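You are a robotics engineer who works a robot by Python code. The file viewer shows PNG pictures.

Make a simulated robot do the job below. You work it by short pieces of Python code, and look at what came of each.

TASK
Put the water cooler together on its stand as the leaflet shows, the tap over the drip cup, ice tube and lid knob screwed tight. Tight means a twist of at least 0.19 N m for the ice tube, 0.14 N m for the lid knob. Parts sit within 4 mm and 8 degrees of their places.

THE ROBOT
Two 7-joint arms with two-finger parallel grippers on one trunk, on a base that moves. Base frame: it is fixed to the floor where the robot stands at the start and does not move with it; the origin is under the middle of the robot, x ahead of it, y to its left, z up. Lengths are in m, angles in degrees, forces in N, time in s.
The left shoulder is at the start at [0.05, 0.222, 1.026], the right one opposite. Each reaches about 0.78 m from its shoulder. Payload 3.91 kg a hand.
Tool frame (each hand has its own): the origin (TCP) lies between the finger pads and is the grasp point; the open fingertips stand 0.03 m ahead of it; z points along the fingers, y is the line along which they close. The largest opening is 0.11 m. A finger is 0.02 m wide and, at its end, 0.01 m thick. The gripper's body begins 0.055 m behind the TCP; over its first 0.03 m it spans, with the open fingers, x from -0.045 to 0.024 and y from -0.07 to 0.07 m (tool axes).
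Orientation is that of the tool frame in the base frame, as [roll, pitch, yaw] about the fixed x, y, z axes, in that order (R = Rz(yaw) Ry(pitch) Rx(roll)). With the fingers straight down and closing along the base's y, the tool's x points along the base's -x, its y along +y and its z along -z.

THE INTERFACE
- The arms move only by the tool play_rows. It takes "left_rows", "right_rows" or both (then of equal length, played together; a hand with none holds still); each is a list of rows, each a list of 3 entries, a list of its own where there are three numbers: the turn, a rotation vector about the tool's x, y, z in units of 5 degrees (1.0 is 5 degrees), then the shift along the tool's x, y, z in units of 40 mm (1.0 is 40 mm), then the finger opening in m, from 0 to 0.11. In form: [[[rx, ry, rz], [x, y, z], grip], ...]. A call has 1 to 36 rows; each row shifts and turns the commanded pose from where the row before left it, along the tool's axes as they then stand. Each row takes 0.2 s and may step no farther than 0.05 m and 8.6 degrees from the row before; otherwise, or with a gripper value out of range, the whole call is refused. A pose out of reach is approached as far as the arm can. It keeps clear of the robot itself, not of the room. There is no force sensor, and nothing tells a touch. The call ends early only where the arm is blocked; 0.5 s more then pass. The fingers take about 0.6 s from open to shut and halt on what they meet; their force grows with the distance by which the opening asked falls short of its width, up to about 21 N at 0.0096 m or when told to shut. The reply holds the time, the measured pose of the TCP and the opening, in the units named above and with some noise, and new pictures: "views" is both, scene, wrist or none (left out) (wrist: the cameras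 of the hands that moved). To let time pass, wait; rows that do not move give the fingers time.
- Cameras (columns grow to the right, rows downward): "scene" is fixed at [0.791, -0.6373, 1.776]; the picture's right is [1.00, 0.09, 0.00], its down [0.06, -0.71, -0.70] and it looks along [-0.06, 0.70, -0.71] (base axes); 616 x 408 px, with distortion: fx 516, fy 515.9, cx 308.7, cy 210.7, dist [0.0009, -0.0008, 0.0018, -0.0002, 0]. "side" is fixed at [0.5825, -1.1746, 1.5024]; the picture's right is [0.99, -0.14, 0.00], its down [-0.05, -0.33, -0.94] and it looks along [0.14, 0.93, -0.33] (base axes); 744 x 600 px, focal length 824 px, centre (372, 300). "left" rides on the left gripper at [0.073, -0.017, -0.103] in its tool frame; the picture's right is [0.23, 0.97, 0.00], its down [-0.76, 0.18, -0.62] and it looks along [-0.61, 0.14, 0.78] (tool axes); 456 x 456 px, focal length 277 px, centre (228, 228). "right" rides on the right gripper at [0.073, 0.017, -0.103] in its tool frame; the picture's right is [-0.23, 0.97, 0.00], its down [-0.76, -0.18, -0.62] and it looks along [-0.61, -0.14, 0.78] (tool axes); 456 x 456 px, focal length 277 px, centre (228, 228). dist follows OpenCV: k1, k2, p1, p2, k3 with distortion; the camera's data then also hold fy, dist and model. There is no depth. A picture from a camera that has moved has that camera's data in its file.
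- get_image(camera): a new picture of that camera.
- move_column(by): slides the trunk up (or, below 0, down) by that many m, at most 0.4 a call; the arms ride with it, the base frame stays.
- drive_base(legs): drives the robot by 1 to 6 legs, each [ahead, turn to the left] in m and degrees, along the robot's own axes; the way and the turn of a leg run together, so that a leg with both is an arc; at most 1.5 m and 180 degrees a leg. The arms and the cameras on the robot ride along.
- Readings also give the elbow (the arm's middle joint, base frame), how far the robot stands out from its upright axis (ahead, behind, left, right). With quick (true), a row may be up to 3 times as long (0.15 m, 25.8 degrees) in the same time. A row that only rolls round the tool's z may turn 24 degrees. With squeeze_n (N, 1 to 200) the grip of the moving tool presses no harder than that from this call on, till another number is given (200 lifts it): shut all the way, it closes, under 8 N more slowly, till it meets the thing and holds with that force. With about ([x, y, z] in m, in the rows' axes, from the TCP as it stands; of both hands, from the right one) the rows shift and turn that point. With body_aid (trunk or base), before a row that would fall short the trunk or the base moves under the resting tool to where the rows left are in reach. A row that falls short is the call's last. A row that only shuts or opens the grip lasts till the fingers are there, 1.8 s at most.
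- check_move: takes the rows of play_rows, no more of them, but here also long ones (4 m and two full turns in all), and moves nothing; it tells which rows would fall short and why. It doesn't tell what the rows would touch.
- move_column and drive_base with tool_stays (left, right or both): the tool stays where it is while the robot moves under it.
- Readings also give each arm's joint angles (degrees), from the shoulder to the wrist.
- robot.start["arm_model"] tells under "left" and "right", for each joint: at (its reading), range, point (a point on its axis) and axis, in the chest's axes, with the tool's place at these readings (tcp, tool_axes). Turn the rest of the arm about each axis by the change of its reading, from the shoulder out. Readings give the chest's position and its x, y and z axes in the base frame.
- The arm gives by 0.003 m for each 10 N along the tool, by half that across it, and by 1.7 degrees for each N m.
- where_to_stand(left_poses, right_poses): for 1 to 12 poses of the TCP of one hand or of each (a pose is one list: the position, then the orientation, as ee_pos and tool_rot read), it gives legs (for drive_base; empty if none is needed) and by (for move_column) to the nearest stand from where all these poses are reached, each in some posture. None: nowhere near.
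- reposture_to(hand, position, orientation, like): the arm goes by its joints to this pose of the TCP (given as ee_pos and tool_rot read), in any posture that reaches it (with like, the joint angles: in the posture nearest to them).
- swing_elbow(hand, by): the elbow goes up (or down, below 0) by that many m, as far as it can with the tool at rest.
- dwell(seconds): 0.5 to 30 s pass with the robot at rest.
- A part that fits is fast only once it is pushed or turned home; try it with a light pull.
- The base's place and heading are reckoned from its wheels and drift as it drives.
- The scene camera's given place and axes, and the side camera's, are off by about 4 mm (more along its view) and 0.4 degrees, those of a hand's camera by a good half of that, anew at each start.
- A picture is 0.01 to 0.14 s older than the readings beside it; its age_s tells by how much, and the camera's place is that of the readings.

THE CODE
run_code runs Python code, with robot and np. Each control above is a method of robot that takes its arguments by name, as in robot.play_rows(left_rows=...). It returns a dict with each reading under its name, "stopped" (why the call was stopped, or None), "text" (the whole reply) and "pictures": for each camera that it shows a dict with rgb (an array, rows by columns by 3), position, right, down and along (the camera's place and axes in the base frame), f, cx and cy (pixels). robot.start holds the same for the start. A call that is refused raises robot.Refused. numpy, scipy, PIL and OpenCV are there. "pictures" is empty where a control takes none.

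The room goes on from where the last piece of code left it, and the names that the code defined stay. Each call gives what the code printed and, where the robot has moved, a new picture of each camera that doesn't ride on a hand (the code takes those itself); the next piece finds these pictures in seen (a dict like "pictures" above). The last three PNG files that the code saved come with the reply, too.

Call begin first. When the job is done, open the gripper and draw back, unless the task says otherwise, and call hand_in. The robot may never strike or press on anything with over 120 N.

Request:
begin()

```text
The code runs in /workdir/runs/start0.
clock: 0.0
left_ee_pos: [0.3933, 0.2398, 1.2352]
left_tool_rot: [-180.0, 0.0, -179.9]
left_gripper_width: 0.11
left_joint angles: [161.6, 22.3, -139.6, 60.5, 148.0, -115.2, 21.8]
left_elbow: [0.1523, 0.3232, 1.2866]
right_ee_pos: [0.3825, -0.1283, 1.2455]
right_tool_rot: [179.9, 0.0, -180.0]
right_gripper_width: 0.11
right_joint angles: [158.7, 11.0, -130.6, 56.1, -25.7, 115.2, -145.5]
right_elbow: [0.1685, -0.2631, 1.2966]
trunk travel left (down, up): [-0.268, 0.215]
robot x, y, heading: [0.0007, 0.0014, -0.0]
stands out: [0.438, 0.293, 0.395, 0.339]
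chest position: [-0.0004, 0.0006, 1.0247]
chest axes: [[1.0, 0.0, 0.0], [0.0, 1.0, 0.0], [0.0, 0.0, 1.0]]
at 0 s; pictures: scene, side
```

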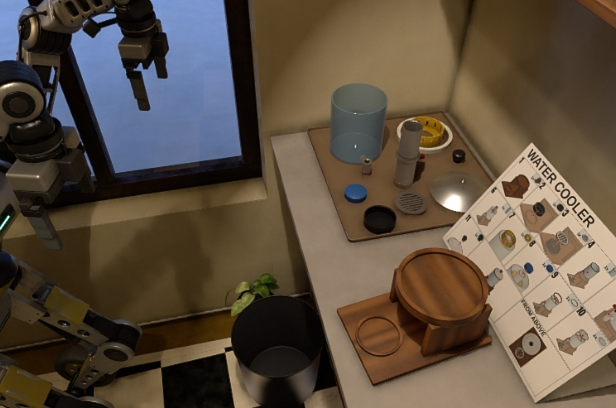

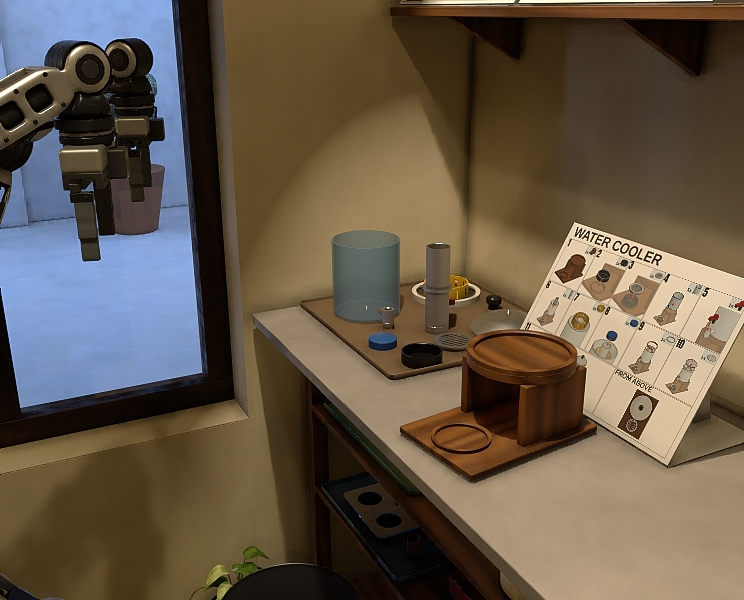

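```python
import json, os
from PIL import Image
print(robot.start.keys())
for k,v in robot.start.items():
    if k not in ('pictures','text'): print(k, v)
for k,p in robot.start['pictures'].items():
    print(k,{a:(b if a!='rgb' else b.shape) for a,b in p.items()})
print(os.getcwd(), os.listdir('.'))
import time
im=Image.fromarray(robot.start['pictures']['side']['rgb']); im.crop((510,210,744,480)).resize((1170,1350),Image.LANCZOS).save('a.png')
im=Image.fromarray(robot.start['pictures']['scene']['rgb']); im.crop((300,70,616,408)).resize((1264,1352),Image.LANCZOS).save('b.png')
```

```text
dict_keys(['stopped', 'text', 'clock', 'left_ee_pos', 'left_tool_rot', 'left_gripper_width', 'left_joint angles', 'left_elbow', 'right_ee_pos', 'right_tool_rot', 'right_gripper_width', 'right_joint angles', 'right_elbow', 'trunk travel left (down, up)', 'robot x, y, heading', 'stands out', 'chest position', 'chest axes', 'pictures', 'arm_model'])
stopped None
clock 0.0
left_ee_pos [0.3933, 0.2398, 1.2352]
left_tool_rot [-180.0, 0.0, -179.9]
left_gripper_width 0.11
left_joint angles [161.6, 22.3, -139.6, 60.5, 148.0, -115.2, 21.8]
left_elbow [0.1523, 0.3232, 1.2866]
right_ee_pos [0.3825, -0.1283, 1.2455]
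right_tool_rot [179.9, 0.0, -180.0]
right_gripper_width 0.11
right_joint angles [158.7, 11.0, -130.6, 56.1, -25.7, 115.2, -145.5]
right_elbow [0.1685, -0.2631, 1.2966]
trunk travel left (down, up) [-0.268, 0.215]
robot x, y, heading [0.0007, 0.0014, -0.0]
stands out [0.438, 0.293, 0.395, 0.339]
chest position [-0.0004, 0.0006, 1.0247]
chest axes [[1.0, 0.0, 0.0], [0.0, 1.0, 0.0], [0.0, 0.0, 1.0]]
arm_model {'left': {'at': [161.55, 22.31, -139.63, 60.46, 148.04, -115.17, 21.8], 'range': [[-66.0, 170.0], [-23.0, 147.0], [-147.0, 147.0], [2.0, 144.0], [-164.0, 164.0], [-115.0, 115.0], [-172.0, 172.0]], 'point': [[0.05, 0.1578, 0.0], [0.05, 0.2222, 0.0], [0.0761, 0.2561, 0.0784], [0.1531, 0.3232, 0.261], [0.2278, 0.3049, 0.3156], [0.3925, 0.2395, 0.399], [0.3925, 0.2395, 0.344]], 'axis': [[0.0, -1.0, 0.0], [-0.9486, 0.0, 0.3165], [-0.2928, -0.3796, -0.8776], [0.5229, 0.7049, -0.4793], [-0.8408, 0.3341, -0.4258], [-0.3695, -0.9292, 0.0005], [-0.0004, 0.0007, 1.0]], 'slides': [False, False, False, False, False, False, False], 'tcp': [0.3926, 0.2394, 0.209], 'tool_axes': [[-1.0, -0.0019, -0.0004], [-0.0019, 1.0, -0.0007], [0.0004, -0.0007, -1.0]]}, 'right': {'at': [158.71, 11.01, -130.55, 56.12, -25.67, 115.16, -145.46], 'range': [[-66.0, 170.0], [-23.0, 147.0], [-147.0, 147.0], [2.0, 144.0], [-164.0, 164.0], [-115.0, 115.0], [-172.0, 172.0]], 'point': [[0.05, -0.1578, 0.0], [0.05, -0.2222, 0.0], [0.0818, -0.2393, 0.0817], [0.1692, -0.2642, 0.2702], [0.2365, -0.2284, 0.3258], [0.3825, -0.128, 0.4092], [0.3825, -0.128, 0.3542]], 'axis': [[0.0, -1.0, 0.0], [0.9318, 0.0, -0.363], [0.3564, -0.191, 0.9146], [-0.6629, 0.6382, 0.3915], [0.7453, 0.5127, 0.4261], [-0.5666, 0.824, -0.0004], [0.0011, 0.0002, -1.0]], 'slides': [False, False, False, False, False, False, False], 'tcp': [0.3827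, -0.1279, 0.2192], 'tool_axes': [[-1.0, 0.0004, -0.0011], [0.0004, 1.0, 0.0002], [0.0011, 0.0002, -1.0]]}}
scene {'position': array([ 0.791 , -0.6373,  1.776 ]), 'right': array([0.9959, 0.0905, 0.    ]), 'down': array([ 0.0642, -0.7065, -0.7048]), 'along': array([-0.0638,  0.7019, -0.7094]), 'f': 516.0, 'cx': 308.7, 'cy': 210.7, 'fy': 515.9, 'dist': array([ 0.0009, -0.0008,  0.0018, -0.0002,  0.    ]), 'model': 'radial', 'age_s': 0.018, 'rgb': (408, 616, 3)}
right {'position': array([ 0.3098, -0.1115,  1.3481]), 'right': array([2.257e-01, 9.741e-01, 4.000e-04]), 'down': array([ 0.7612, -0.1767,  0.6239]), 'along': array([ 0.6079, -0.1406, -0.7815]), 'f': 276.9, 'cx': 228.0, 'cy': 228.0, 'age_s': 0.022, 'rgb': (456, 456, 3)}
left {'position': array([0.3188, 0.2218, 1.3372]), 'right': array([-0.2297,  0.9733, -0.002 ]), 'down': array([0.7597, 0.1806, 0.6247]), 'along': array([ 0.6084,  0.1419, -0.7809]), 'f': 276.9, 'cx': 228.0, 'cy': 228.0, 'age_s': 0.032, 'rgb': (456, 456, 3)}
side {'position': array([ 0.5825, -1.1746,  1.5024]), 'right': array([ 0.9896, -0.1435,  0.    ]), 'down': array([-0.0479, -0.33  , -0.9428]), 'along': array([ 0.1353,  0.933 , -0.3335]), 'f': 824.2, 'cx': 372.0, 'cy': 300.0, 'age_s': 0.015, 'rgb': (600, 744, 3)}
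/workdir/runs/start0 ['now.json', '.link', '.new', '.mark', '.shown', 'printed.txt', 'pics']
at 0 s; pictures: a.png, b.png
```

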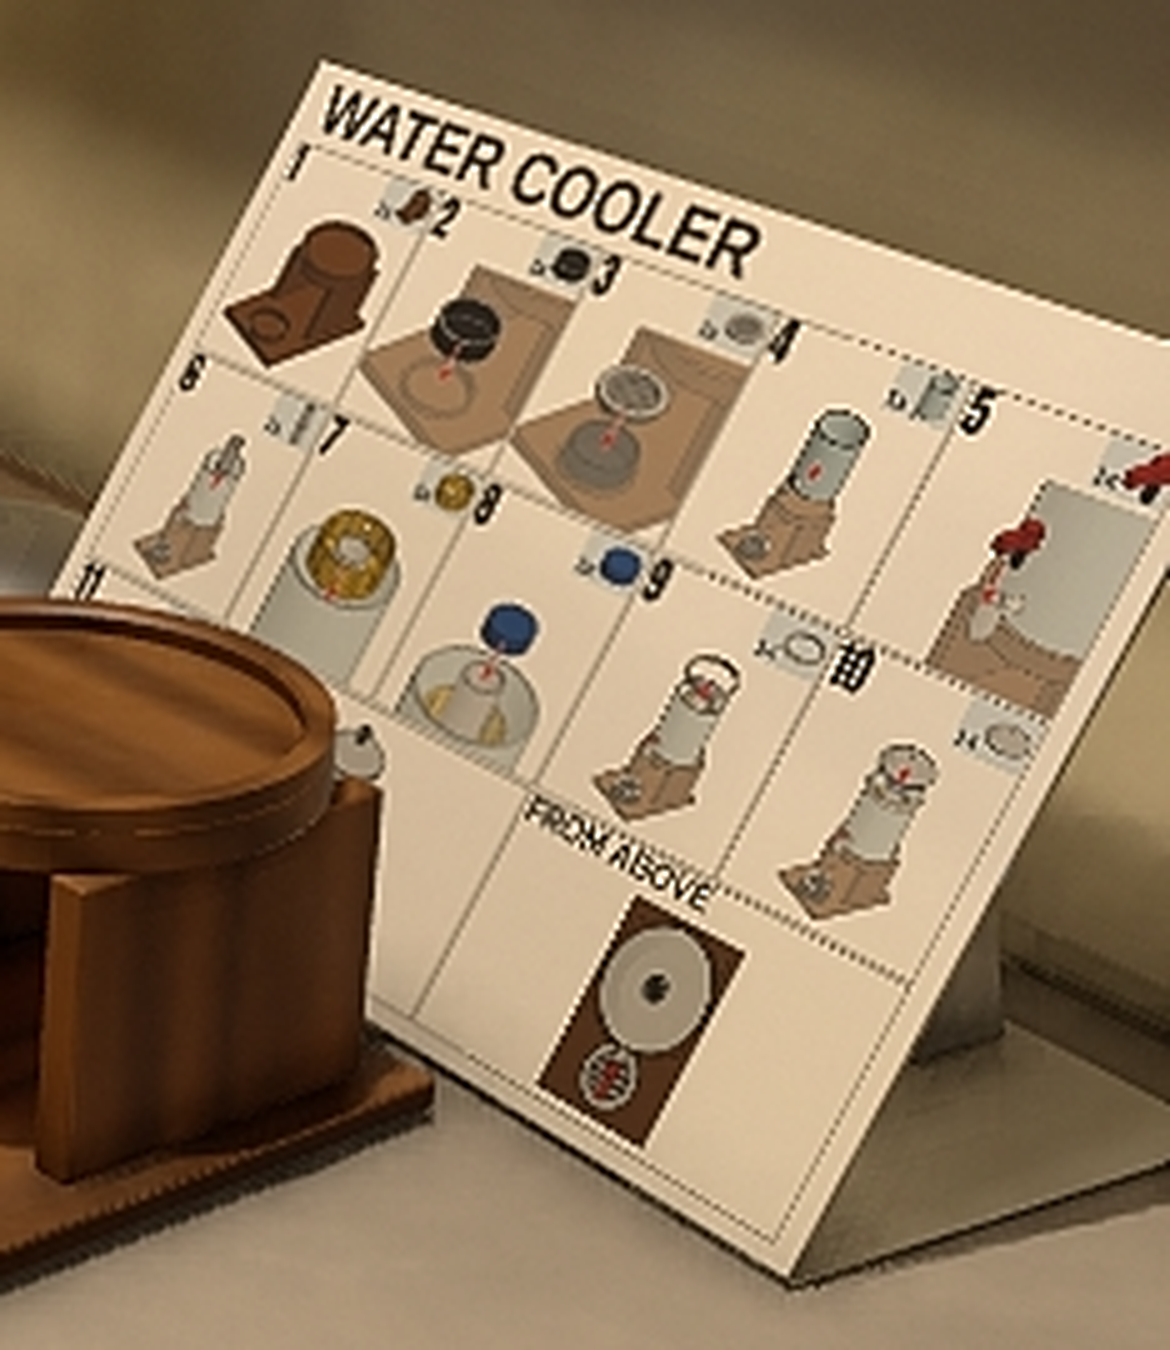

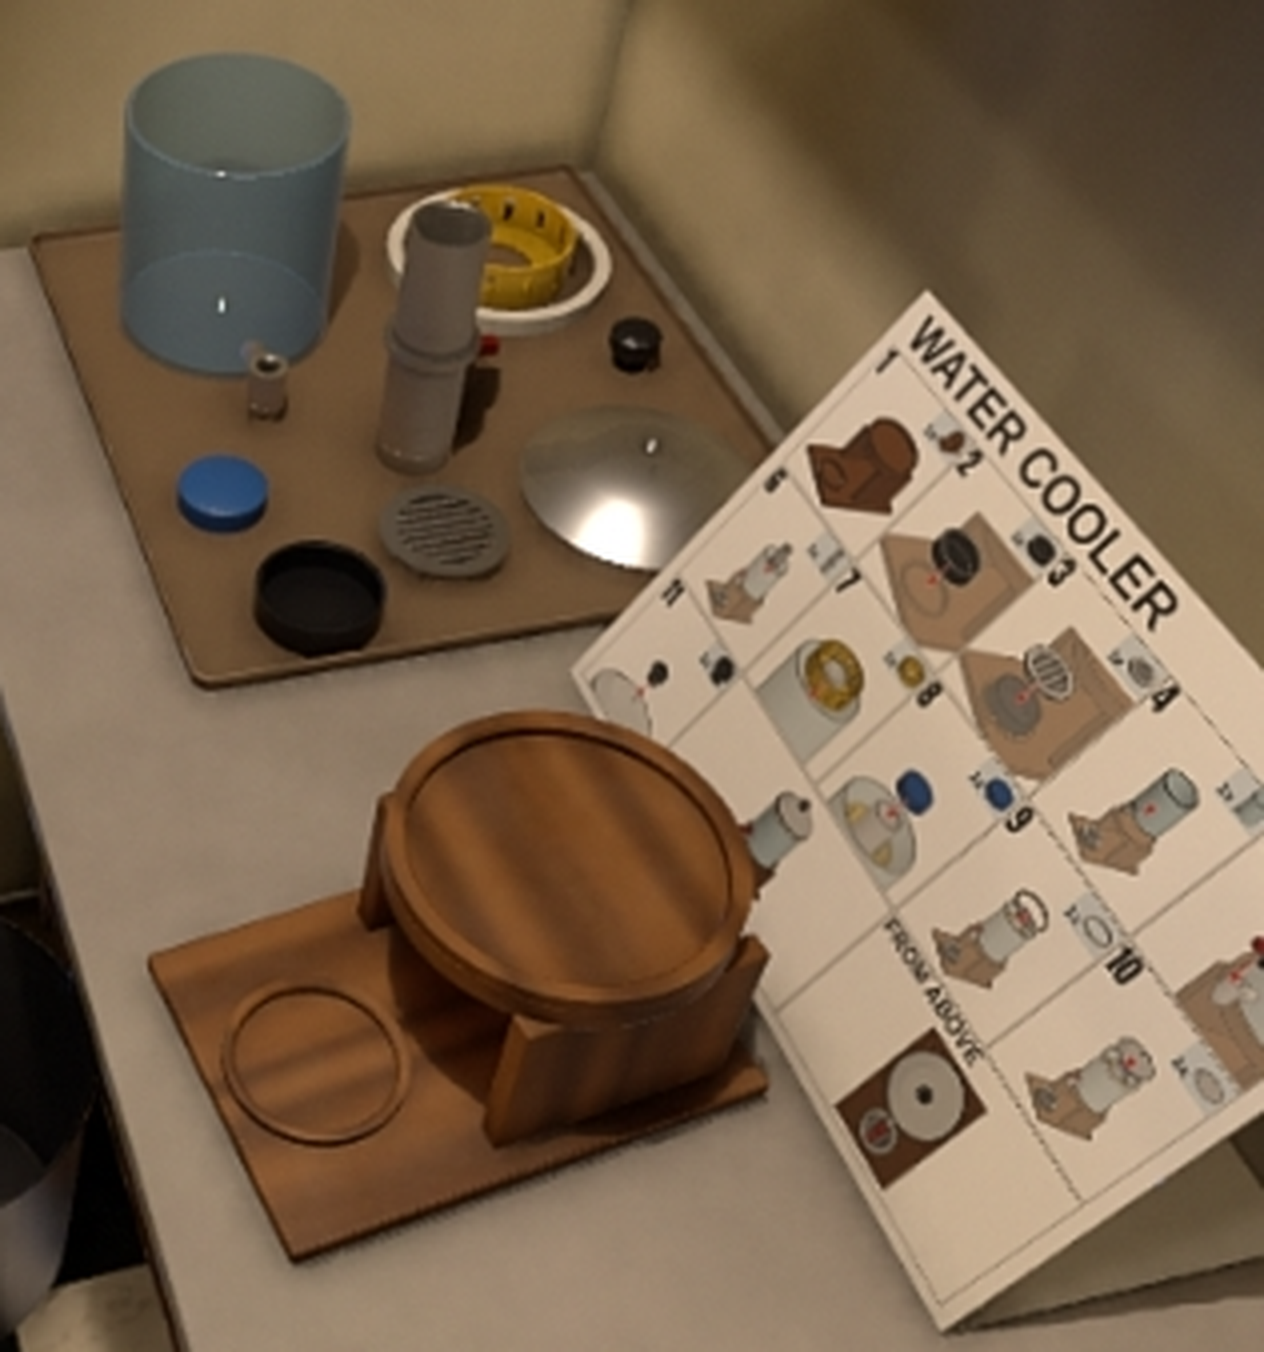

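```python
lib = r'''
import numpy as np, cv2, time, pickle
from PIL import Image, ImageDraw
from scipy.spatial.transform import Rotation as Rot
np.set_printoptions(precision=4, suppress=True, linewidth=150)
def ray(c,uv):
    x=(uv[0]-c['cx'])/c['f']; y=(uv[1]-c['cy'])/c.get('fy',c['f'])
    d=c['along']+x*c['right']+y*c['down']; return d/np.linalg.norm(d)
def proj(c,P):
    P=np.asarray(P,float); q=P-c['position']
    z=q@c['along']
    return np.stack([c['cx']+c['f']*(q@c['right'])/z, c['cy']+c.get('fy',c['f'])*(q@c['down'])/z],-1)
def onz(c,uv,z):
    d=ray(c,uv); t=(z-c['position'][2])/d[2]; return c['position']+t*d
def tri(*obs):
    A=np.zeros((3,3)); b=np.zeros(3)
    for c,uv in obs:
        d=ray(c,uv); M=np.eye(3)-np.outer(d,d); A+=M; b+=M@c['position']
    P=np.linalg.solve(A,b)
    return P,[np.round(proj(c,P)-np.array(uv),1) for c,uv in obs]
def zoom(c,box,s,name,grid=20,pts=None,gain=1.0):
    rgb=c['rgb'] if isinstance(c,dict) else c
    if gain!=1.0: rgb=(255*(rgb/255.)**(1/gain)).astype(np.uint8)
    im=Image.fromarray(rgb).crop(box).resize((int((box[2]-box[0])*s),int((box[3]-box[1])*s)),Image.BICUBIC)
    d=ImageDraw.Draw(im)
    if grid:
        for u in range(-(-box[0]//grid)*grid,box[2],grid):
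            X=(u+0.5-box[0])*s; d.line([(X,0),(X,8)],fill=(0,255,0)); d.text((X+2,8),str(u),fill=(0,255,0))
        for v in range(-(-box[1]//grid)*grid,box[3],grid):
            Y=(v+0.5-box[1])*s; d.line([(0,Y),(8,Y)],fill=(0,255,0)); d.text((10,Y-5),str(v),fill=(0,255,0))
    if pts is not None:
        for p in pts:
            X=(p[0]+0.5-box[0])*s; Y=(p[1]+0.5-box[1])*s
            d.ellipse([X-1,Y-1,X+1,Y+1],fill=(255,0,255))
    if name: im.save(name)
    return im
'''
open('lib.py','w').write(lib); exec(lib)
S=robot.start['pictures']['scene']; D=robot.start['pictures']['side']
for n,a,b in [('stand FL',(337.5,309),(400.5,427)),('stand FR',(373.5,383.5),(472,476.5)),('stand BR',(491,341),(596,427)),
  ('leaflet TL',(531.5,142.5),(574.5,222)),('leaflet BR',(535.5,402),(668,466)),('counter corner',(271,136),(253,314)),
  ('tray FL',(308,129),(301,302)),('tray FR',(350,241),(391,379)),('blue',(355.5,191.5),(382.5,338.5)),('tube top',(412.5,126),(438.5,246)),('tank top',(359.5,98),(366,239)),('tap',(366.5,161),(387.5,309)),('knob',(459,153),(494,298)),('standtop',(442,285),(521,350)),('cupring',(379,336),(461,438))]:
    print(n,*tri((S,a),(D,b)))
```

```text
stand FL [ 0.795  -0.0264  0.8756] [array([-0.1, -0.1]), array([0.2, 0.1])]
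stand FR [ 0.8701 -0.1826  0.8738] [array([0.1, 0. ]), array([-0.1,  0. ])]
stand BR [ 1.0992 -0.0757  0.8785] [array([0.3, 0.1]), array([-0.4,  0. ])]
leaflet TL [1.1645 0.2355 1.1316] [array([-0.3, -0.1]), array([0.3, 0. ])]
leaflet BR [ 1.1629 -0.1899  0.8701] [array([0.4, 0.2]), array([-0.6,  0. ])]
counter corner [0.5688 0.5681 0.8591] [array([-0.6, -0.3]), array([0.8, 0.4])]
tray FL [0.6766 0.59   0.8747] [array([-0.3, -0.1]), array([0.4, 0.2])]
tray FR [0.8138 0.172  0.8665] [array([-0.4, -0.2]), array([0.6, 0.2])]
blue [0.8218 0.3245 0.8841] [array([-0.3, -0.1]), array([0.4, 0.1])]
tube top [0.9433 0.3796 1.0543] [array([-0.4, -0.2]), array([0.5, 0.1])]
tank top [0.8163 0.5152 1.0368] [array([-0.6, -0.3]), array([0.8, 0.3])]
tap [0.846  0.4121 0.9135] [array([-0.3, -0.1]), array([0.4, 0.2])]
knob [1.095  0.4837 0.9005] [array([-0.1, -0. ]), array([0.1, 0.1])]
standtop [ 0.9821 -0.0424  1.0033] [array([-1.2, -0.4]), array([1.4, 0.2])]
cupring [ 0.879  -0.0859  0.8818] [array([-0.4, -0.2]), array([0.6, 0.1])]
at 0 s; pictures: none, as the robot has not moved
```

```python
for uv in [(271,136),(310,280),(346,407)]: print('edge',onz(S,uv,0.862))
for uv in [(253,314),(400,457),(547,599)]: print('edge side',onz(D,uv,0.862))
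print('bin top back',tri((S,(278,296)),(D,(290,564))))
for z in (0.3,0.35,0.4,0.45):
    print(z,[onz(S,uv,z) for uv in [(231,335),(324,335),(278,296),(278,376)]], onz(D,(290,564),z))
print('plant',tri((S,(265,277)),(D,(255,552))))
print('shelf',onz(D,(391,8),1.5))
for uv in [(0,355),(100,343),(230,315)]: print('wall floor',onz(S,uv,0))
Image.fromarray(np.hstack([robot.start['pictures']['left']['rgb'],robot.start['pictures']['right']['rgb']])).resize((1824,912)).save('a.png')
zoom(S,(0,150,400,408),3.5,'b.png',gain=1.8)
```

```text
edge [0.5715 0.563  0.862 ]
edge [0.7311 0.0529 0.862 ]
edge [ 0.8215 -0.2263  0.862 ]
edge side [0.5671 0.5626 0.862 ]
edge side [ 0.7819 -0.0946  0.862 ]
edge side [ 0.8935 -0.4325  0.862 ]
bin top back (array([0.6097, 0.3551, 0.3536]), [array([3.4, 1.7]), array([-5.5, -1.8])])
0.3 [array([0.4581, 0.2324, 0.3   ]), array([0.7594, 0.2598, 0.3   ]), array([0.5901, 0.3987, 0.3   ]), array([0.6293, 0.1047, 0.3   ])] [0.6232 0.4177 0.3   ]
0.35 [array([0.4694, 0.2029, 0.35  ]), array([0.7605, 0.2294, 0.35  ]), array([0.5969, 0.3636, 0.35  ]), array([0.6347, 0.0796, 0.35  ])] [0.6215 0.3515 0.35  ]
0.4 [array([0.4807, 0.1735, 0.4   ]), array([0.7616, 0.199 , 0.4   ]), array([0.6037, 0.3285, 0.4   ]), array([0.6402, 0.0544, 0.4   ])] [0.6198 0.2853 0.4   ]
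0.45 [array([0.4919, 0.144 , 0.45  ]), array([0.7626, 0.1686, 0.45  ]), array([0.6105, 0.2934, 0.45  ]), array([0.6457, 0.0293, 0.45  ])] [0.6181 0.2191 0.45  ]
plant (array([0.5393, 0.4688, 0.3063]), [array([1.4, 0.7]), array([-2.2, -0.7])])
shelf [-0.2288 -6.0241  1.5   ]
wall floor [-0.4661  0.2446  0.    ]
wall floor [-0.1071  0.3286  0.    ]
wall floor [0.3684 0.4995 0.    ]
at 0 s; pictures: a.png, b.png
```

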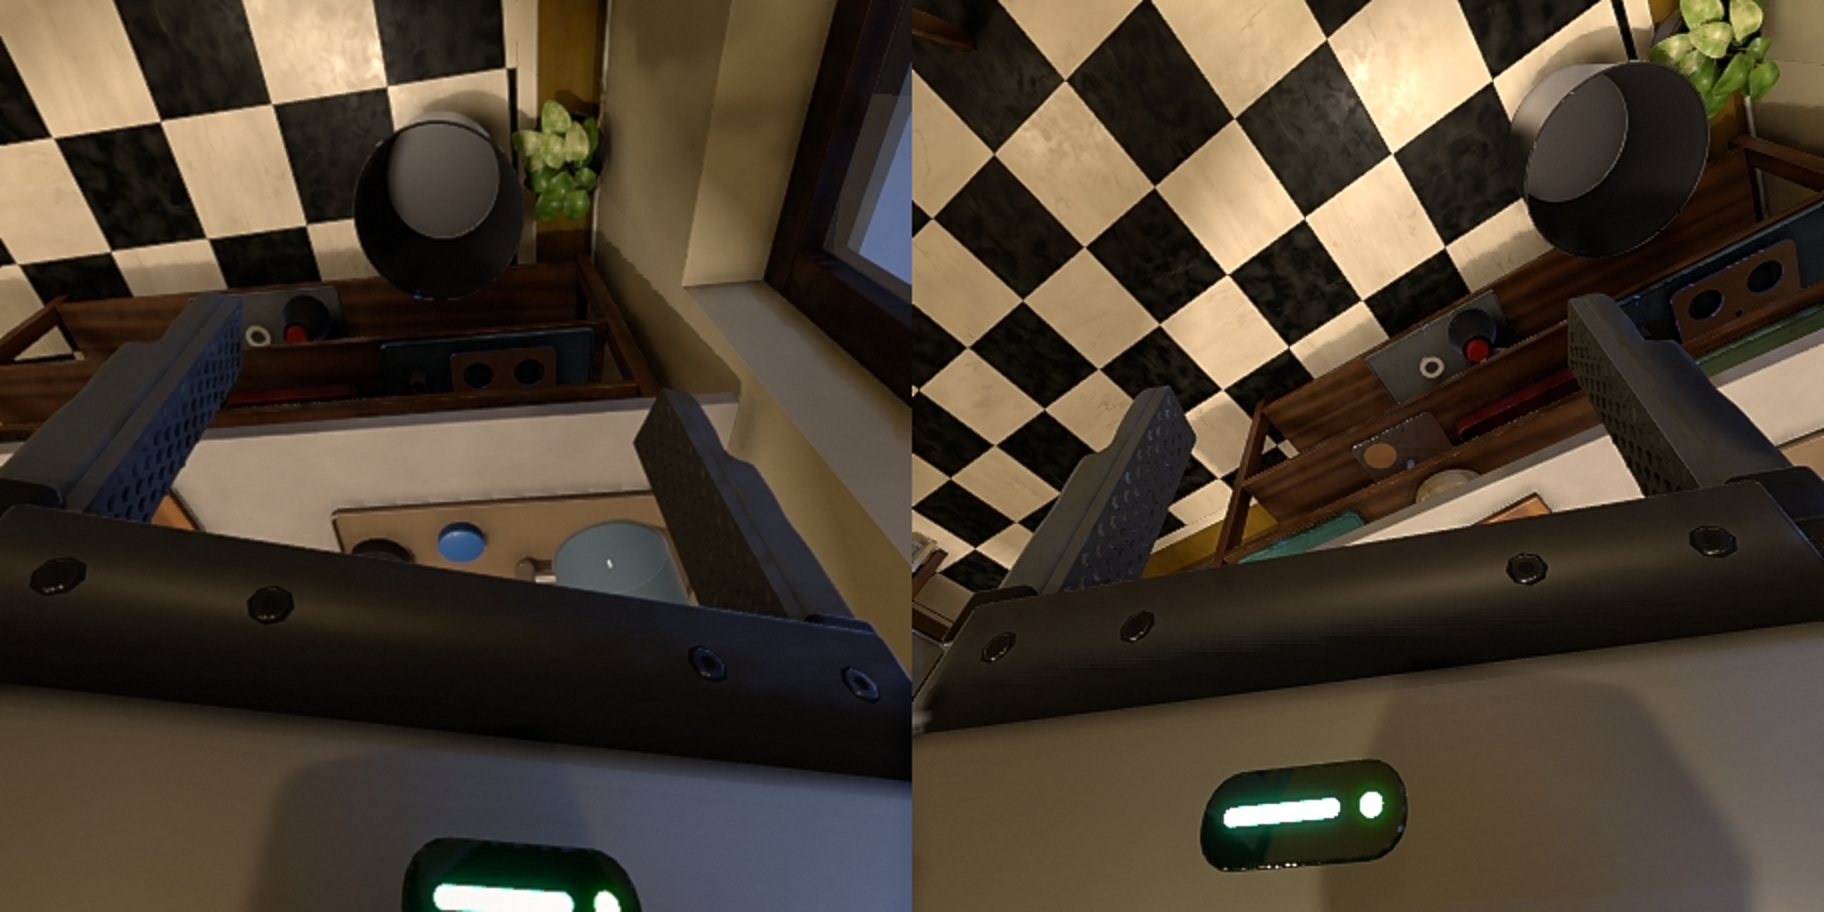

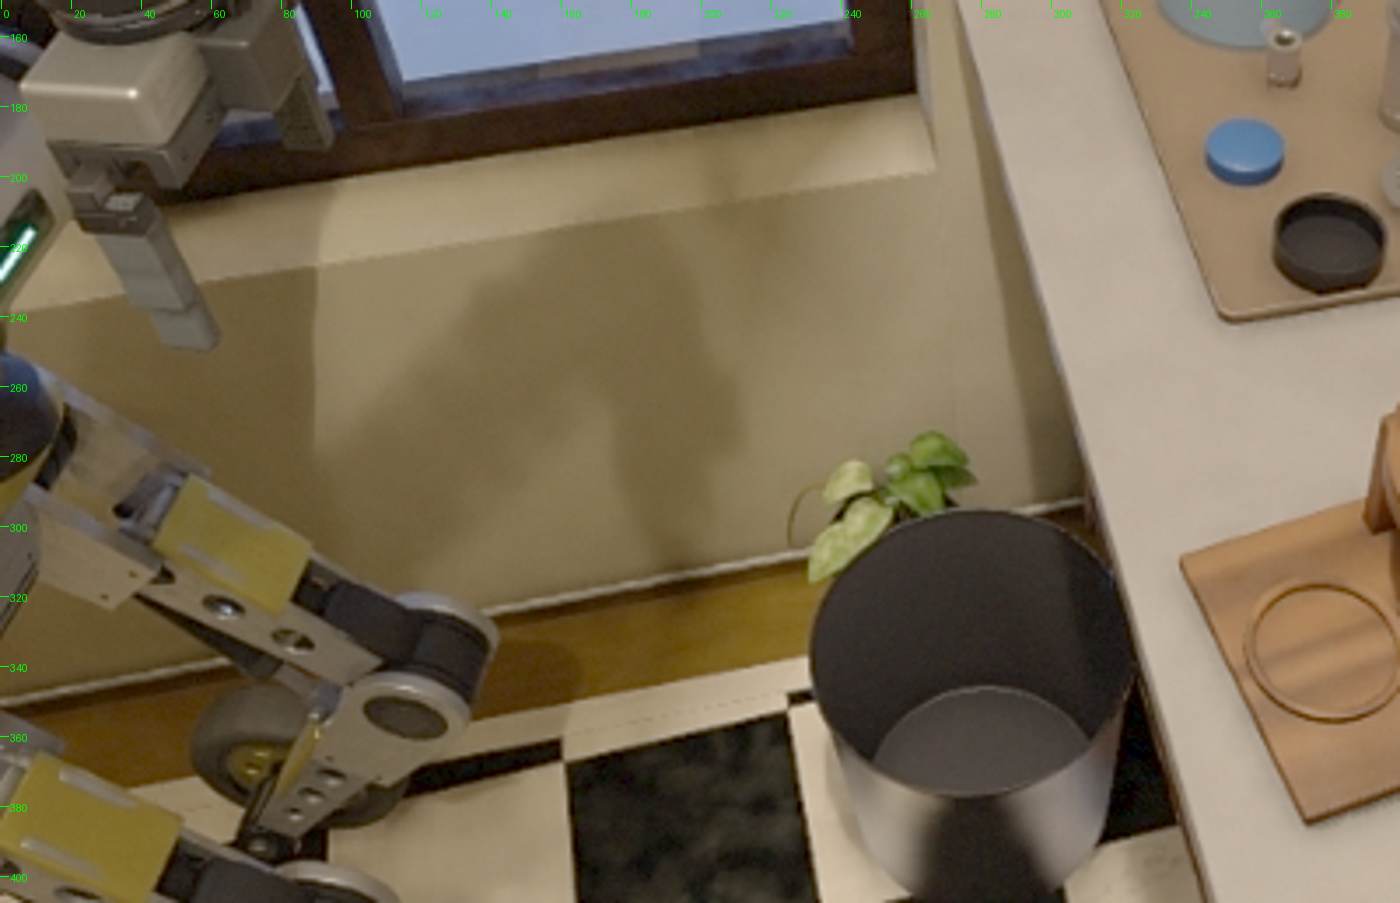

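```python
TH=np.radians(18.2); U=np.array([np.cos(TH),np.sin(TH),0]); V=np.array([-np.sin(TH),np.cos(TH),0])
def uv(P): return np.array([P[0]*U[0]+P[1]*U[1],P[0]*V[0]+P[1]*V[1]])
for y in (0.1,0.15,0.2,0.25):
    for n,p in [('knee',(116,352)),('kneefront',(142,335)),('wheel',(78,370))]:
        d=ray(S,p); t=(y-S['position'][1])/d[1]; print(y,n,S['position']+t*d)
def down(p,yaw=18): return list(p)+[180,0,180+yaw]
for n,p in [('knob',[1.095,0.484,0.89]),('tank',[0.816,0.515,1.02]),('ring',[0.99,0.57,0.89]),('lid',[1.03,0.33,0.89]),('stand',[0.98,-0.04,1.2]),('cup',[0.87,0.23,0.89])]:
    for h in ('left','right'):
        try:
            r=robot.where_to_stand(**{h+'_poses':[down(p)]}); print(n,h,r['text'])
        except robot.Refused as e: print(n,h,e)
```

```text
0.1 knee [0.1414 0.1    0.374 ]
0.1 kneefront [0.2479 0.1    0.4858]
0.1 wheel [-0.0227  0.1     0.2341]
0.15 knee [0.0974 0.15   0.279 ]
0.15 kneefront [0.2111 0.15   0.3983]
0.15 wheel [-0.0779  0.15    0.1295]
0.2 knee [0.0533 0.2    0.1839]
0.2 kneefront [0.1743 0.2    0.3108]
0.2 wheel [-0.1331  0.2     0.025 ]
0.25 knee [0.0093 0.25   0.0888]
0.25 kneefront [0.1375 0.25   0.2233]
0.25 wheel [-0.1883  0.25   -0.0796]
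knob left legs: None
by: None
knob right legs: None
by: None
tank left legs: [[0.0, -20.6], [0.6408, 0.0], [0.0, 20.6]]
by: 0.2
tank right legs: None
by: None
ring left legs: None
by: None
ring right legs: None
by: None
lid left legs: [[0.0, -20.6], [0.6408, 0.0], [0.0, 5.6]]
by: 0.0
lid right legs: [[0.0, -20.6], [0.6408, 0.0], [0.0, 110.6]]
by: 0.0
stand left legs: [[0.0, -23.2], [0.5712, 0.0], [0.0, 23.2]]
by: 0.2
stand right legs: [[0.0, -21.8], [0.4039, 0.0], [0.0, 81.8]]
by: 0.2
cup left legs: [[0.0, -21.8], [0.4039, 0.0], [0.0, 21.8]]
by: 0.0
cup right legs: [[0.0, -21.8], [0.4039, 0.0], [0.0, 111.8]]
by: 0.0
at 0 s; pictures: scene, side
```

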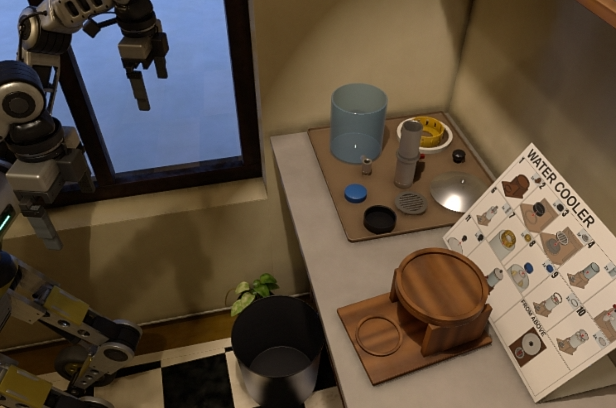

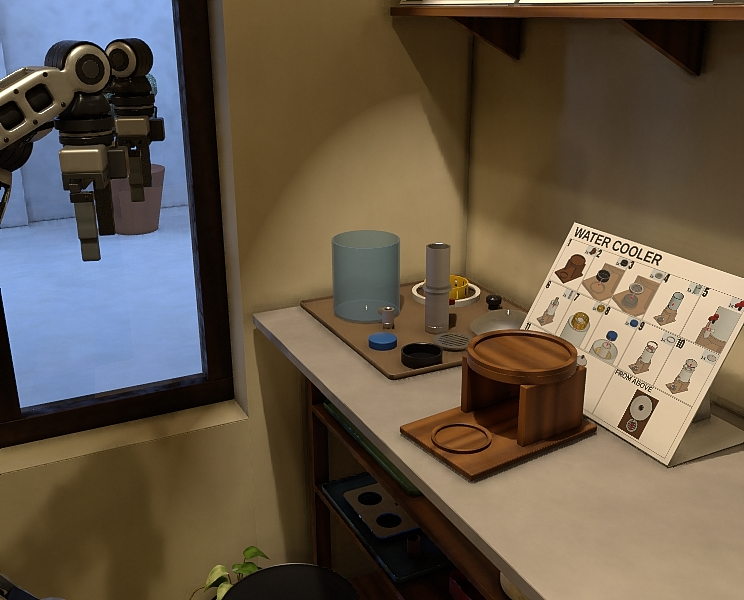

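```python
def onplane(c,px,n,d0):
    d=ray(c,px); t=(d0-c['position']@n)/(d@n); return c['position']+t*d
P=onz(S,(447,111),0.862); print('corner',P,uv(P))
P=onz(D,(466,278),0.862); print('corner',P,uv(P))
P=onz(D,(744,425),0.862); print('back',P,uv(P))
for px in [(521,58),(700,74),(470,17)]:
    P=onplane(D,px,U,1.31); print(P,uv(P))
for px in [(391,8),(391,16)]:
    P=onplane(D,px,V,0.36); print(P,uv(P))
for z in (1.42,1.46,1.5):
    print(z,uv(onz(S,(590,0),z)),uv(onz(S,(615,28),z)))
lib2=r'''
AM=robot.start['arm_model']
TH=np.radians(18.2); U=np.array([np.cos(TH),np.sin(TH),0]); V=np.array([-np.sin(TH),np.cos(TH),0]); Z=np.array([0,0,1.])
def uv(P): return np.array([P[0]*U[0]+P[1]*U[1],P[0]*V[0]+P[1]*V[1]]+list(P[2:3]))
def W(u,v,z): return u*U+v*V+z*Z
def rodr(a,t):
    K=np.array([[0,-a[2],a[1]],[a[2],0,-a[0]],[-a[1],a[0],0]]); return np.eye(3)+np.sin(t)*K+(1-np.cos(t))*K@K
_M={}
for h in ('left','right'):
    m=AM[h]; ax=np.array(m['axis']); ax/=np.linalg.norm(ax,axis=1)[:,None]
    _M[h]=(np.array(m['at']),np.array(m['range']),np.array(m['point']),ax,np.array(m['tcp']),Rot.from_matrix(np.array(m['tool_axes']).T).as_matrix())
def fk(h,q,full=False):
    at,rg,pt,ax,tcp,TR=_M[h]
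    R=np.eye(3); t=np.zeros(3); pts=[]; axs=[]
    for i in range(7):
        pts.append(R@pt[i]+t); axs.append(R@ax[i])
        Ri=rodr(ax[i],np.radians(q[i]-at[i])); ti=pt[i]-Ri@pt[i]
        t=R@ti+t; R=R@Ri
    p=R@tcp+t
    if full: return p,R@TR,np.array(pts),np.array(axs)
    return p,R@TR
def ik(h,p,R,q0,iters=100,marg=3):
    rg=_M[h][1]; q=np.array(q0,float)
    for k in range(iters):
        pc,Rc,pts,axs=fk(h,q,True)
        e=np.r_[p-pc,0.25*Rot.from_matrix(R@Rc.T).as_rotvec()]
        if np.linalg.norm(e)<2e-4: break
        J=np.vstack([np.cross(axs,pc-pts).T,0.25*axs.T])
        w=np.ones(7)
        for _ in range(3):
            Jw=J*w
            dq=np.degrees(w*(Jw.T@np.linalg.solve(Jw@Jw.T+1e-4*np.eye(6),e)))
            bad=((q<=rg[:,0]+marg+1e-6)&(dq<0))|((q>=rg[:,1]-marg-1e-6)&(dq>0))
            if not bad.any(): break
            w[bad]=0
        s=min(1,15/max(np.abs(dq).max(),1e-9))
        q=np.clip(q+s*dq,rg[:,0]+marg,rg[:,1]-marg)
    return q,np.linalg.norm(e)
def E2R(e): return Rot.from_euler('xyz',e,degrees=True).as_matrix()
def R2E(R): return Rot.from_matrix(R).as_euler('xyz',degrees=True)
def Rz(a): return rodr([0,0,1],np.radians(a))
def Ry(a): return rodr([0,1,0],np.radians(a))
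def Rx(a): return rodr([1,0,0],np.radians(a))
RD=np.diag([-1.,1,-1])
def ori(yaw,tilt=0,roll=0):
    """yaw in counter frame (0: fingers close along counter edge, camera toward robot); tilt: fingers lean forward from straight down"""
    return Rz(18.2+yaw)@Ry(-tilt)@RD@Rz(roll)
'''
open('lib2.py','w').write(lib2); exec(lib2)
for h in ('left','right'):
    print(fk(h,robot.start[h+'_joint angles']))
    p,R,pts,axs=fk(h,np.zeros(7),True); print(p,R,pts,axs,sep='\n')
print(ori(0,30))
```

```text
corner [1.0951 0.7383 0.862 ] [1.2709 0.3593]
corner [1.1006 0.7475 0.862 ] [1.279  0.3664]
back [ 1.3549 -0.075   0.862 ] [ 1.2637 -0.4944]
[1.1722 0.6289 1.4006] [1.31   0.2313]
[1.3282 0.1544 1.3993] [ 1.31   -0.2682]
[1.1067 0.8281 1.4834] [1.31  0.441]
[0.8914 0.672  1.5033] [1.0567 0.36  ]
[0.8916 0.6721 1.4871] [1.0569 0.36  ]
1.42 [ 1.19   -0.1378] [ 1.1668 -0.2347]
1.46 [ 1.1183 -0.2181] [ 1.0977 -0.3041]
1.5 [ 1.0467 -0.2984] [ 1.0287 -0.3735]
(array([0.3923, 0.2393, 0.2092]), array([[-1.    , -0.0013,  0.0007],
       [-0.0013,  1.    ,  0.0005],
       [-0.0007,  0.0005, -1.    ]]))
[ 0.05    0.2222 -0.7756]
[[-1.      0.0001 -0.    ]
 [ 0.0001  1.     -0.0001]
 [ 0.     -0.0001 -1.    ]]
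[[ 0.05    0.1578  0.    ]
 [ 0.05    0.2222  0.    ]
 [ 0.0501  0.2222 -0.0893]
 [ 0.07    0.2222 -0.2976]
 [ 0.05    0.2222 -0.3898]
 [ 0.05    0.2222 -0.5856]
 [ 0.05    0.2222 -0.6406]]
[[ 0.     -1.      0.    ]
 [ 1.      0.     -0.    ]
 [ 0.      0.      1.    ]
 [-0.     -1.     -0.    ]
 [ 0.0001  0.      1.    ]
 [ 0.     -1.      0.    ]
 [ 0.      0.0001  1.    ]]
(array([ 0.3828, -0.1282,  0.2191]), array([[-1.    ,  0.0008,  0.0007],
       [ 0.0008,  1.    , -0.0008],
       [-0.0007, -0.0008, -1.    ]]))
[ 0.0502 -0.2222 -0.7757]
[[-1.     -0.0001  0.0001]
 [-0.0001  1.     -0.    ]
 [-0.0001 -0.     -1.    ]]
[[ 0.05   -0.1578  0.    ]
 [ 0.05   -0.2222  0.    ]
 [ 0.05   -0.2222 -0.0893]
 [ 0.07   -0.2222 -0.2976]
 [ 0.05   -0.2222 -0.3898]
 [ 0.0501 -0.2222 -0.5857]
 [ 0.0501 -0.2223 -0.6407]]
[[ 0.     -1.      0.    ]
 [-1.      0.     -0.0001]
 [ 0.     -0.     -1.    ]
 [ 0.0001 -1.      0.0001]
 [ 0.     -0.0001 -1.    ]
 [ 0.0001 -1.      0.0001]
 [ 0.0001 -0.     -1.    ]]
[[-0.8227 -0.3123  0.475 ]
 [-0.2705  0.95    0.1562]
 [-0.5     0.     -0.866 ]]
at 0 s; pictures: none, as the robot has not moved
```

```python
lib3=r'''
ST={}
def upd(r):
    for k,v in r.items():
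        if k not in('pictures','text'): ST[k]=v
    if r.get('stopped'): print('STOPPED:',r['stopped'])
    return r
def pose(h): return np.array(ST[h+'_ee_pos']),E2R(ST[h+'_tool_rot'])
def status():
    x,y,hd=ST['robot x, y, heading']
    print('t',ST['clock'],'base uv',uv([x,y]),'hd',round(hd-18.2,1),'chest z',ST['chest position'][2],'out',ST['stands out'])
    for h in('left','right'):
        p,R=pose(h); Rc=Rz(-18.2)@R
        print(h,'uvz',uv(p),'z',Rc[:,2].round(3),'y',Rc[:,1].round(3),'w',ST[h+'_gripper_width'],'q',ST[h+'_joint angles'],'elb',uv(ST[h+'_elbow']).round(3))
'''
open('lib3.py','w').write(lib3); exec(lib3)
upd(robot.start)
r=upd(robot.drive_base(legs=[[0,-26.8],[0.594,0],[0,45]])); print(r['text']); status()
```

```text
clock: 6.9
left_ee_pos: [0.8298, 0.0824, 1.2348]
left_tool_rot: [-179.9, 0.0, -161.3]
left_gripper_width: 0.11
left_joint angles: [161.5, 22.4, -139.4, 60.5, 147.9, -115.2, 21.9]
left_elbow: [0.5779, 0.0862, 1.2867]
right_ee_pos: [0.9361, -0.2675, 1.2459]
right_tool_rot: [-180.0, 0.1, -161.6]
right_gripper_width: 0.11
right_joint angles: [158.6, 11.0, -130.4, 56.0, -25.8, 115.2, -145.4]
right_elbow: [0.7771, -0.4656, 1.2935]
trunk travel left (down, up): [-0.268, 0.215]
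robot x, y, heading: [0.5343, -0.2685, 18.6]
stands out: [0.438, 0.293, 0.395, 0.339]
chest position: [0.5328, -0.2686, 1.025]
chest axes: [[0.9486, 0.3166, 0.0], [-0.3166, 0.9486, 0.0001], [0.0, -0.0001, 1.0]]
t 6.9 base uv [ 0.4237 -0.4219] hd 0.4 chest z 1.025 out [0.438, 0.293, 0.395, 0.339]
left uvz [ 0.814  -0.1809  1.2348] z [ 0.    -0.002 -1.   ] y [-0.009  1.    -0.002] w 0.11 q [161.5, 22.4, -139.4, 60.5, 147.9, -115.2, 21.9] elb [ 0.576 -0.099  1.287]
right uvz [ 0.8057 -0.5465  1.2459] z [ 0.002  0.    -1.   ] y [-0.003  1.    -0.   ] w 0.11 q [158.6, 11.0, -130.4, 56.0, -25.8, 115.2, -145.4] elb [ 0.593 -0.685  1.294]
at 7 s; pictures: scene, side
```

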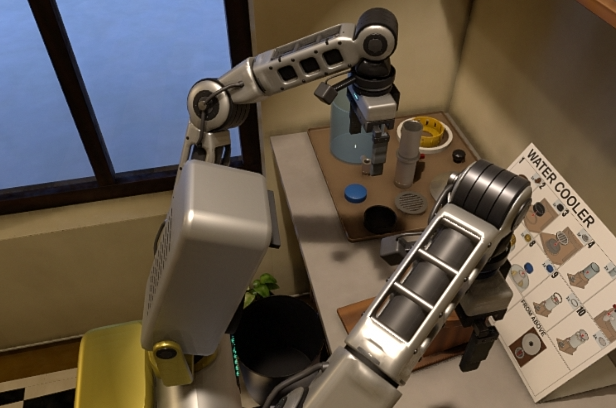

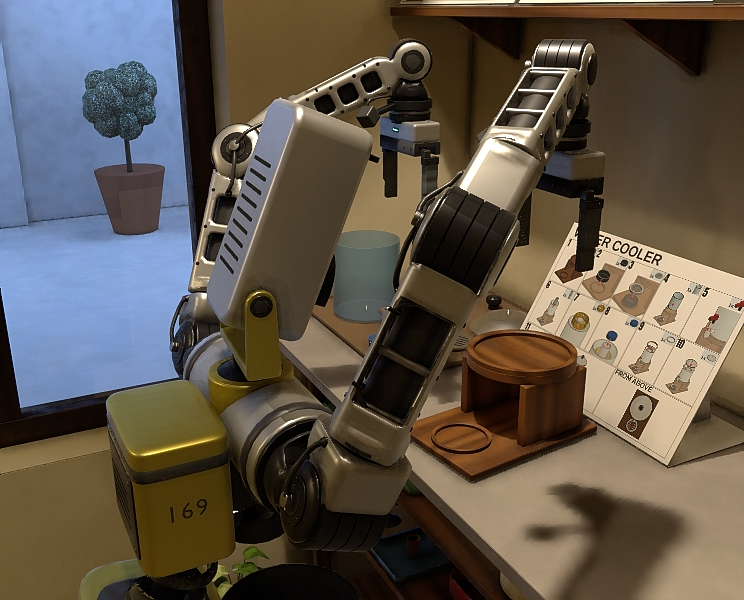

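```python
lib4=r'''
CMD={}; GR={'left':0.11,'right':0.11}
def sync(h=None):
    for k in ([h] if h else ['left','right']): CMD[k]=pose(k)
def mkrows(p0,R0,way,g,step=0.03,dstep=6.0):
    rows=[]; p,R=p0.copy(),R0.copy(); ends=[]
    for (p1,R1) in way:
        p1=np.array(p1,float)
        rv=Rot.from_matrix(R.T@R1).as_rotvec(); ang=np.degrees(np.linalg.norm(rv))
        n=int(max(1,np.ceil(np.linalg.norm(p1-p)/step-1e-6),np.ceil(ang/dstep-1e-6)))
        dp=(p1-p)/n; dR=Rot.from_rotvec(rv/n).as_matrix()
        for i in range(n):
            rows.append([list(map(float,np.degrees(rv/n)/5)),list(map(float,R.T@dp/0.04)),float(g)])
            p=p+dp; R=R@dR; ends.append((p.copy(),R.copy()))
    return rows,ends
def perr(h,p,R):
    pm,Rm=pose(h); return (pm-p),np.degrees(Rot.from_matrix(Rm@R.T).as_rotvec())
def path(h,way,g=None,step=0.03,dstep=6.0,check=True,verbose=True,**kw):
    if g is not None: GR[h]=g
    p0,R0=CMD[h]
    rows,ends=mkrows(p0,R0,way,GR[h],step,dstep)
    r=None
    for i in range(0,len(rows),36):
        rr=rows[i:i+36]
        if check:
            c=robot.check_move(**{h+'_rows':rr})
            if not okcheck(c):
                print('CHECK FAILED',c['text']); raise RuntimeError('check')
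        r=upd(robot.play_rows(**{h+'_rows':rr},**kw))
        CMD[h]=ends[i+len(rr)-1]
        e,a=perr(h,*CMD[h])
        if r.get('stopped') or np.linalg.norm(e)>0.012:
            print(r['text']); print('err',e,a); sync(h); raise RuntimeError('stopped')
    if verbose: print(h,'at',uv(pose(h)[0]),'err mm',(uv(e)*1000).round(1),'deg',a.round(1),'w',ST[h+'_gripper_width'],'q',np.round(ST[h+'_joint angles']).astype(int))
    return r
def goto(h,p,R=None,**kw):
    return path(h,[(p,CMD[h][1] if R is None else R)],**kw)
def rel(h,du=0,dv=0,dz=0,**kw):
    return goto(h,CMD[h][0]+W(du,dv,dz),**kw)
def grip(h,g,**kw):
    GR[h]=g
    r=upd(robot.play_rows(**{h+'_rows':[[[0,0,0],[0,0,0],g]]*2},**kw)); print(h,'width',ST[h+'_gripper_width']); return r
def chk(h,way):
    rows,ends=mkrows(*CMD[h],way,GR[h],0.045,8)
    c=robot.check_move(**{h+'_rows':rows[:36]}); print(len(rows),c['text']); return c
PICS={}
def snap(cam,name=None):
    r=robot.get_image(camera=cam); upd(r); c=r['pictures'][cam]
    if name: PICS[name]=c
    return c
'''
open('lib4.py','w').write(lib4); exec(lib4); sync()
c=chk('right',[(W(0.88,-0.42,1.18),ori(0,45))]); print({k:v for k,v in c.items() if k!='text'})
c=chk('right',[(W(1.4,-0.42,1.18),ori(0,45))]); print({k:v for k,v in c.items() if k!='text'})
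r=robot.get_image(camera='right'); print(r.keys(), r['text'])
```

```text
6 every row is in reach
{'stopped': None, 'every row is in reach': '', 'pictures': {}}
14 right hand would fall short: row 3, 4, 5, 6, 7, 8, 9, 10, 11, 12, 13, 14 (row 3: joint 3, 6 at its end (1 is at the shoulder); short by 0.019 m and 1.0 degrees; no clear posture reaches the last pose from here; it does with the base 0.45 m ahead and 0.0 to the left; with body_aid the robot looks for a place from which the rows are in reach)
{'stopped': None, 'right hand would fall short': 'row 3, 4, 5, 6, 7, 8, 9, 10, 11, 12, 13, 14 (row 3: joint 3, 6 at its end (1 is at the shoulder); short by 0.019 m and 1.0 degrees; no clear posture reaches the last pose from here; it does with the base 0.45 m ahead and 0.0 to the left; with body_aid the robot looks for a place from which the rows are in reach)', 'pictures': {}}
dict_keys(['stopped', 'text', 'taken', 'pictures']) taken
at 7 s; pictures: scene, side
```

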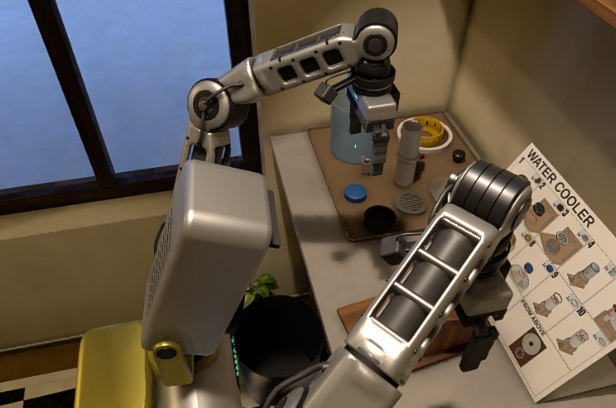

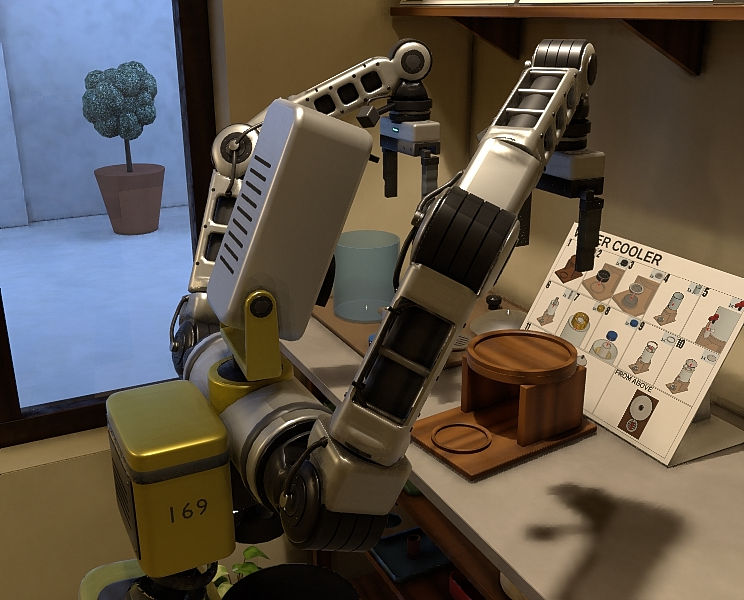

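```python
def okcheck(c): return 'every row is in reach' in c
r=upd(robot.move_column(by=0.15,tool_stays='both')); sync(); status()
goto('right',W(0.88,-0.42,1.18),ori(0,45))
goto('right',W(0.98,-0.40,1.14),ori(0,45))
c=snap('right','leaf1')
Image.fromarray(c['rgb'][::-1,::-1]).resize((1368,1368),Image.LANCZOS).save('a.png')
```

```text
t 9.7 base uv [ 0.4237 -0.4219] hd 0.4 chest z 1.176 out [0.439, 0.293, 0.455, 0.39]
left uvz [ 0.8141 -0.1802  1.2336] z [-0.  0. -1.] y [-0.009  1.     0.   ] w 0.11 q [162.6, 34.4, -144.9, 95.4, 142.2, -89.4, 31.9] elb [ 0.564 -0.039  1.409]
right uvz [ 0.8053 -0.5478  1.245 ] z [ 0. -0. -1.] y [-0.003  1.    -0.   ] w 0.11 q [158.6, 21.5, -134.3, 93.0, -30.0, 86.8, -136.7] elb [ 0.591 -0.74   1.432]
right at [ 0.879  -0.4197  1.1808] err mm [-1.   0.3  0.8] deg [-0.2  0.  -0. ] w 0.11 q [ 149    7 -123  108  -84   57  -85]
right at [ 0.9803 -0.3981  1.14  ] err mm [0.3 1.9 0. ] deg [-0.3  0.3 -0. ] w 0.11 q [ 134    0 -128   86  -88   52  -94]
at 13 s; pictures: scene, side, a.png
```

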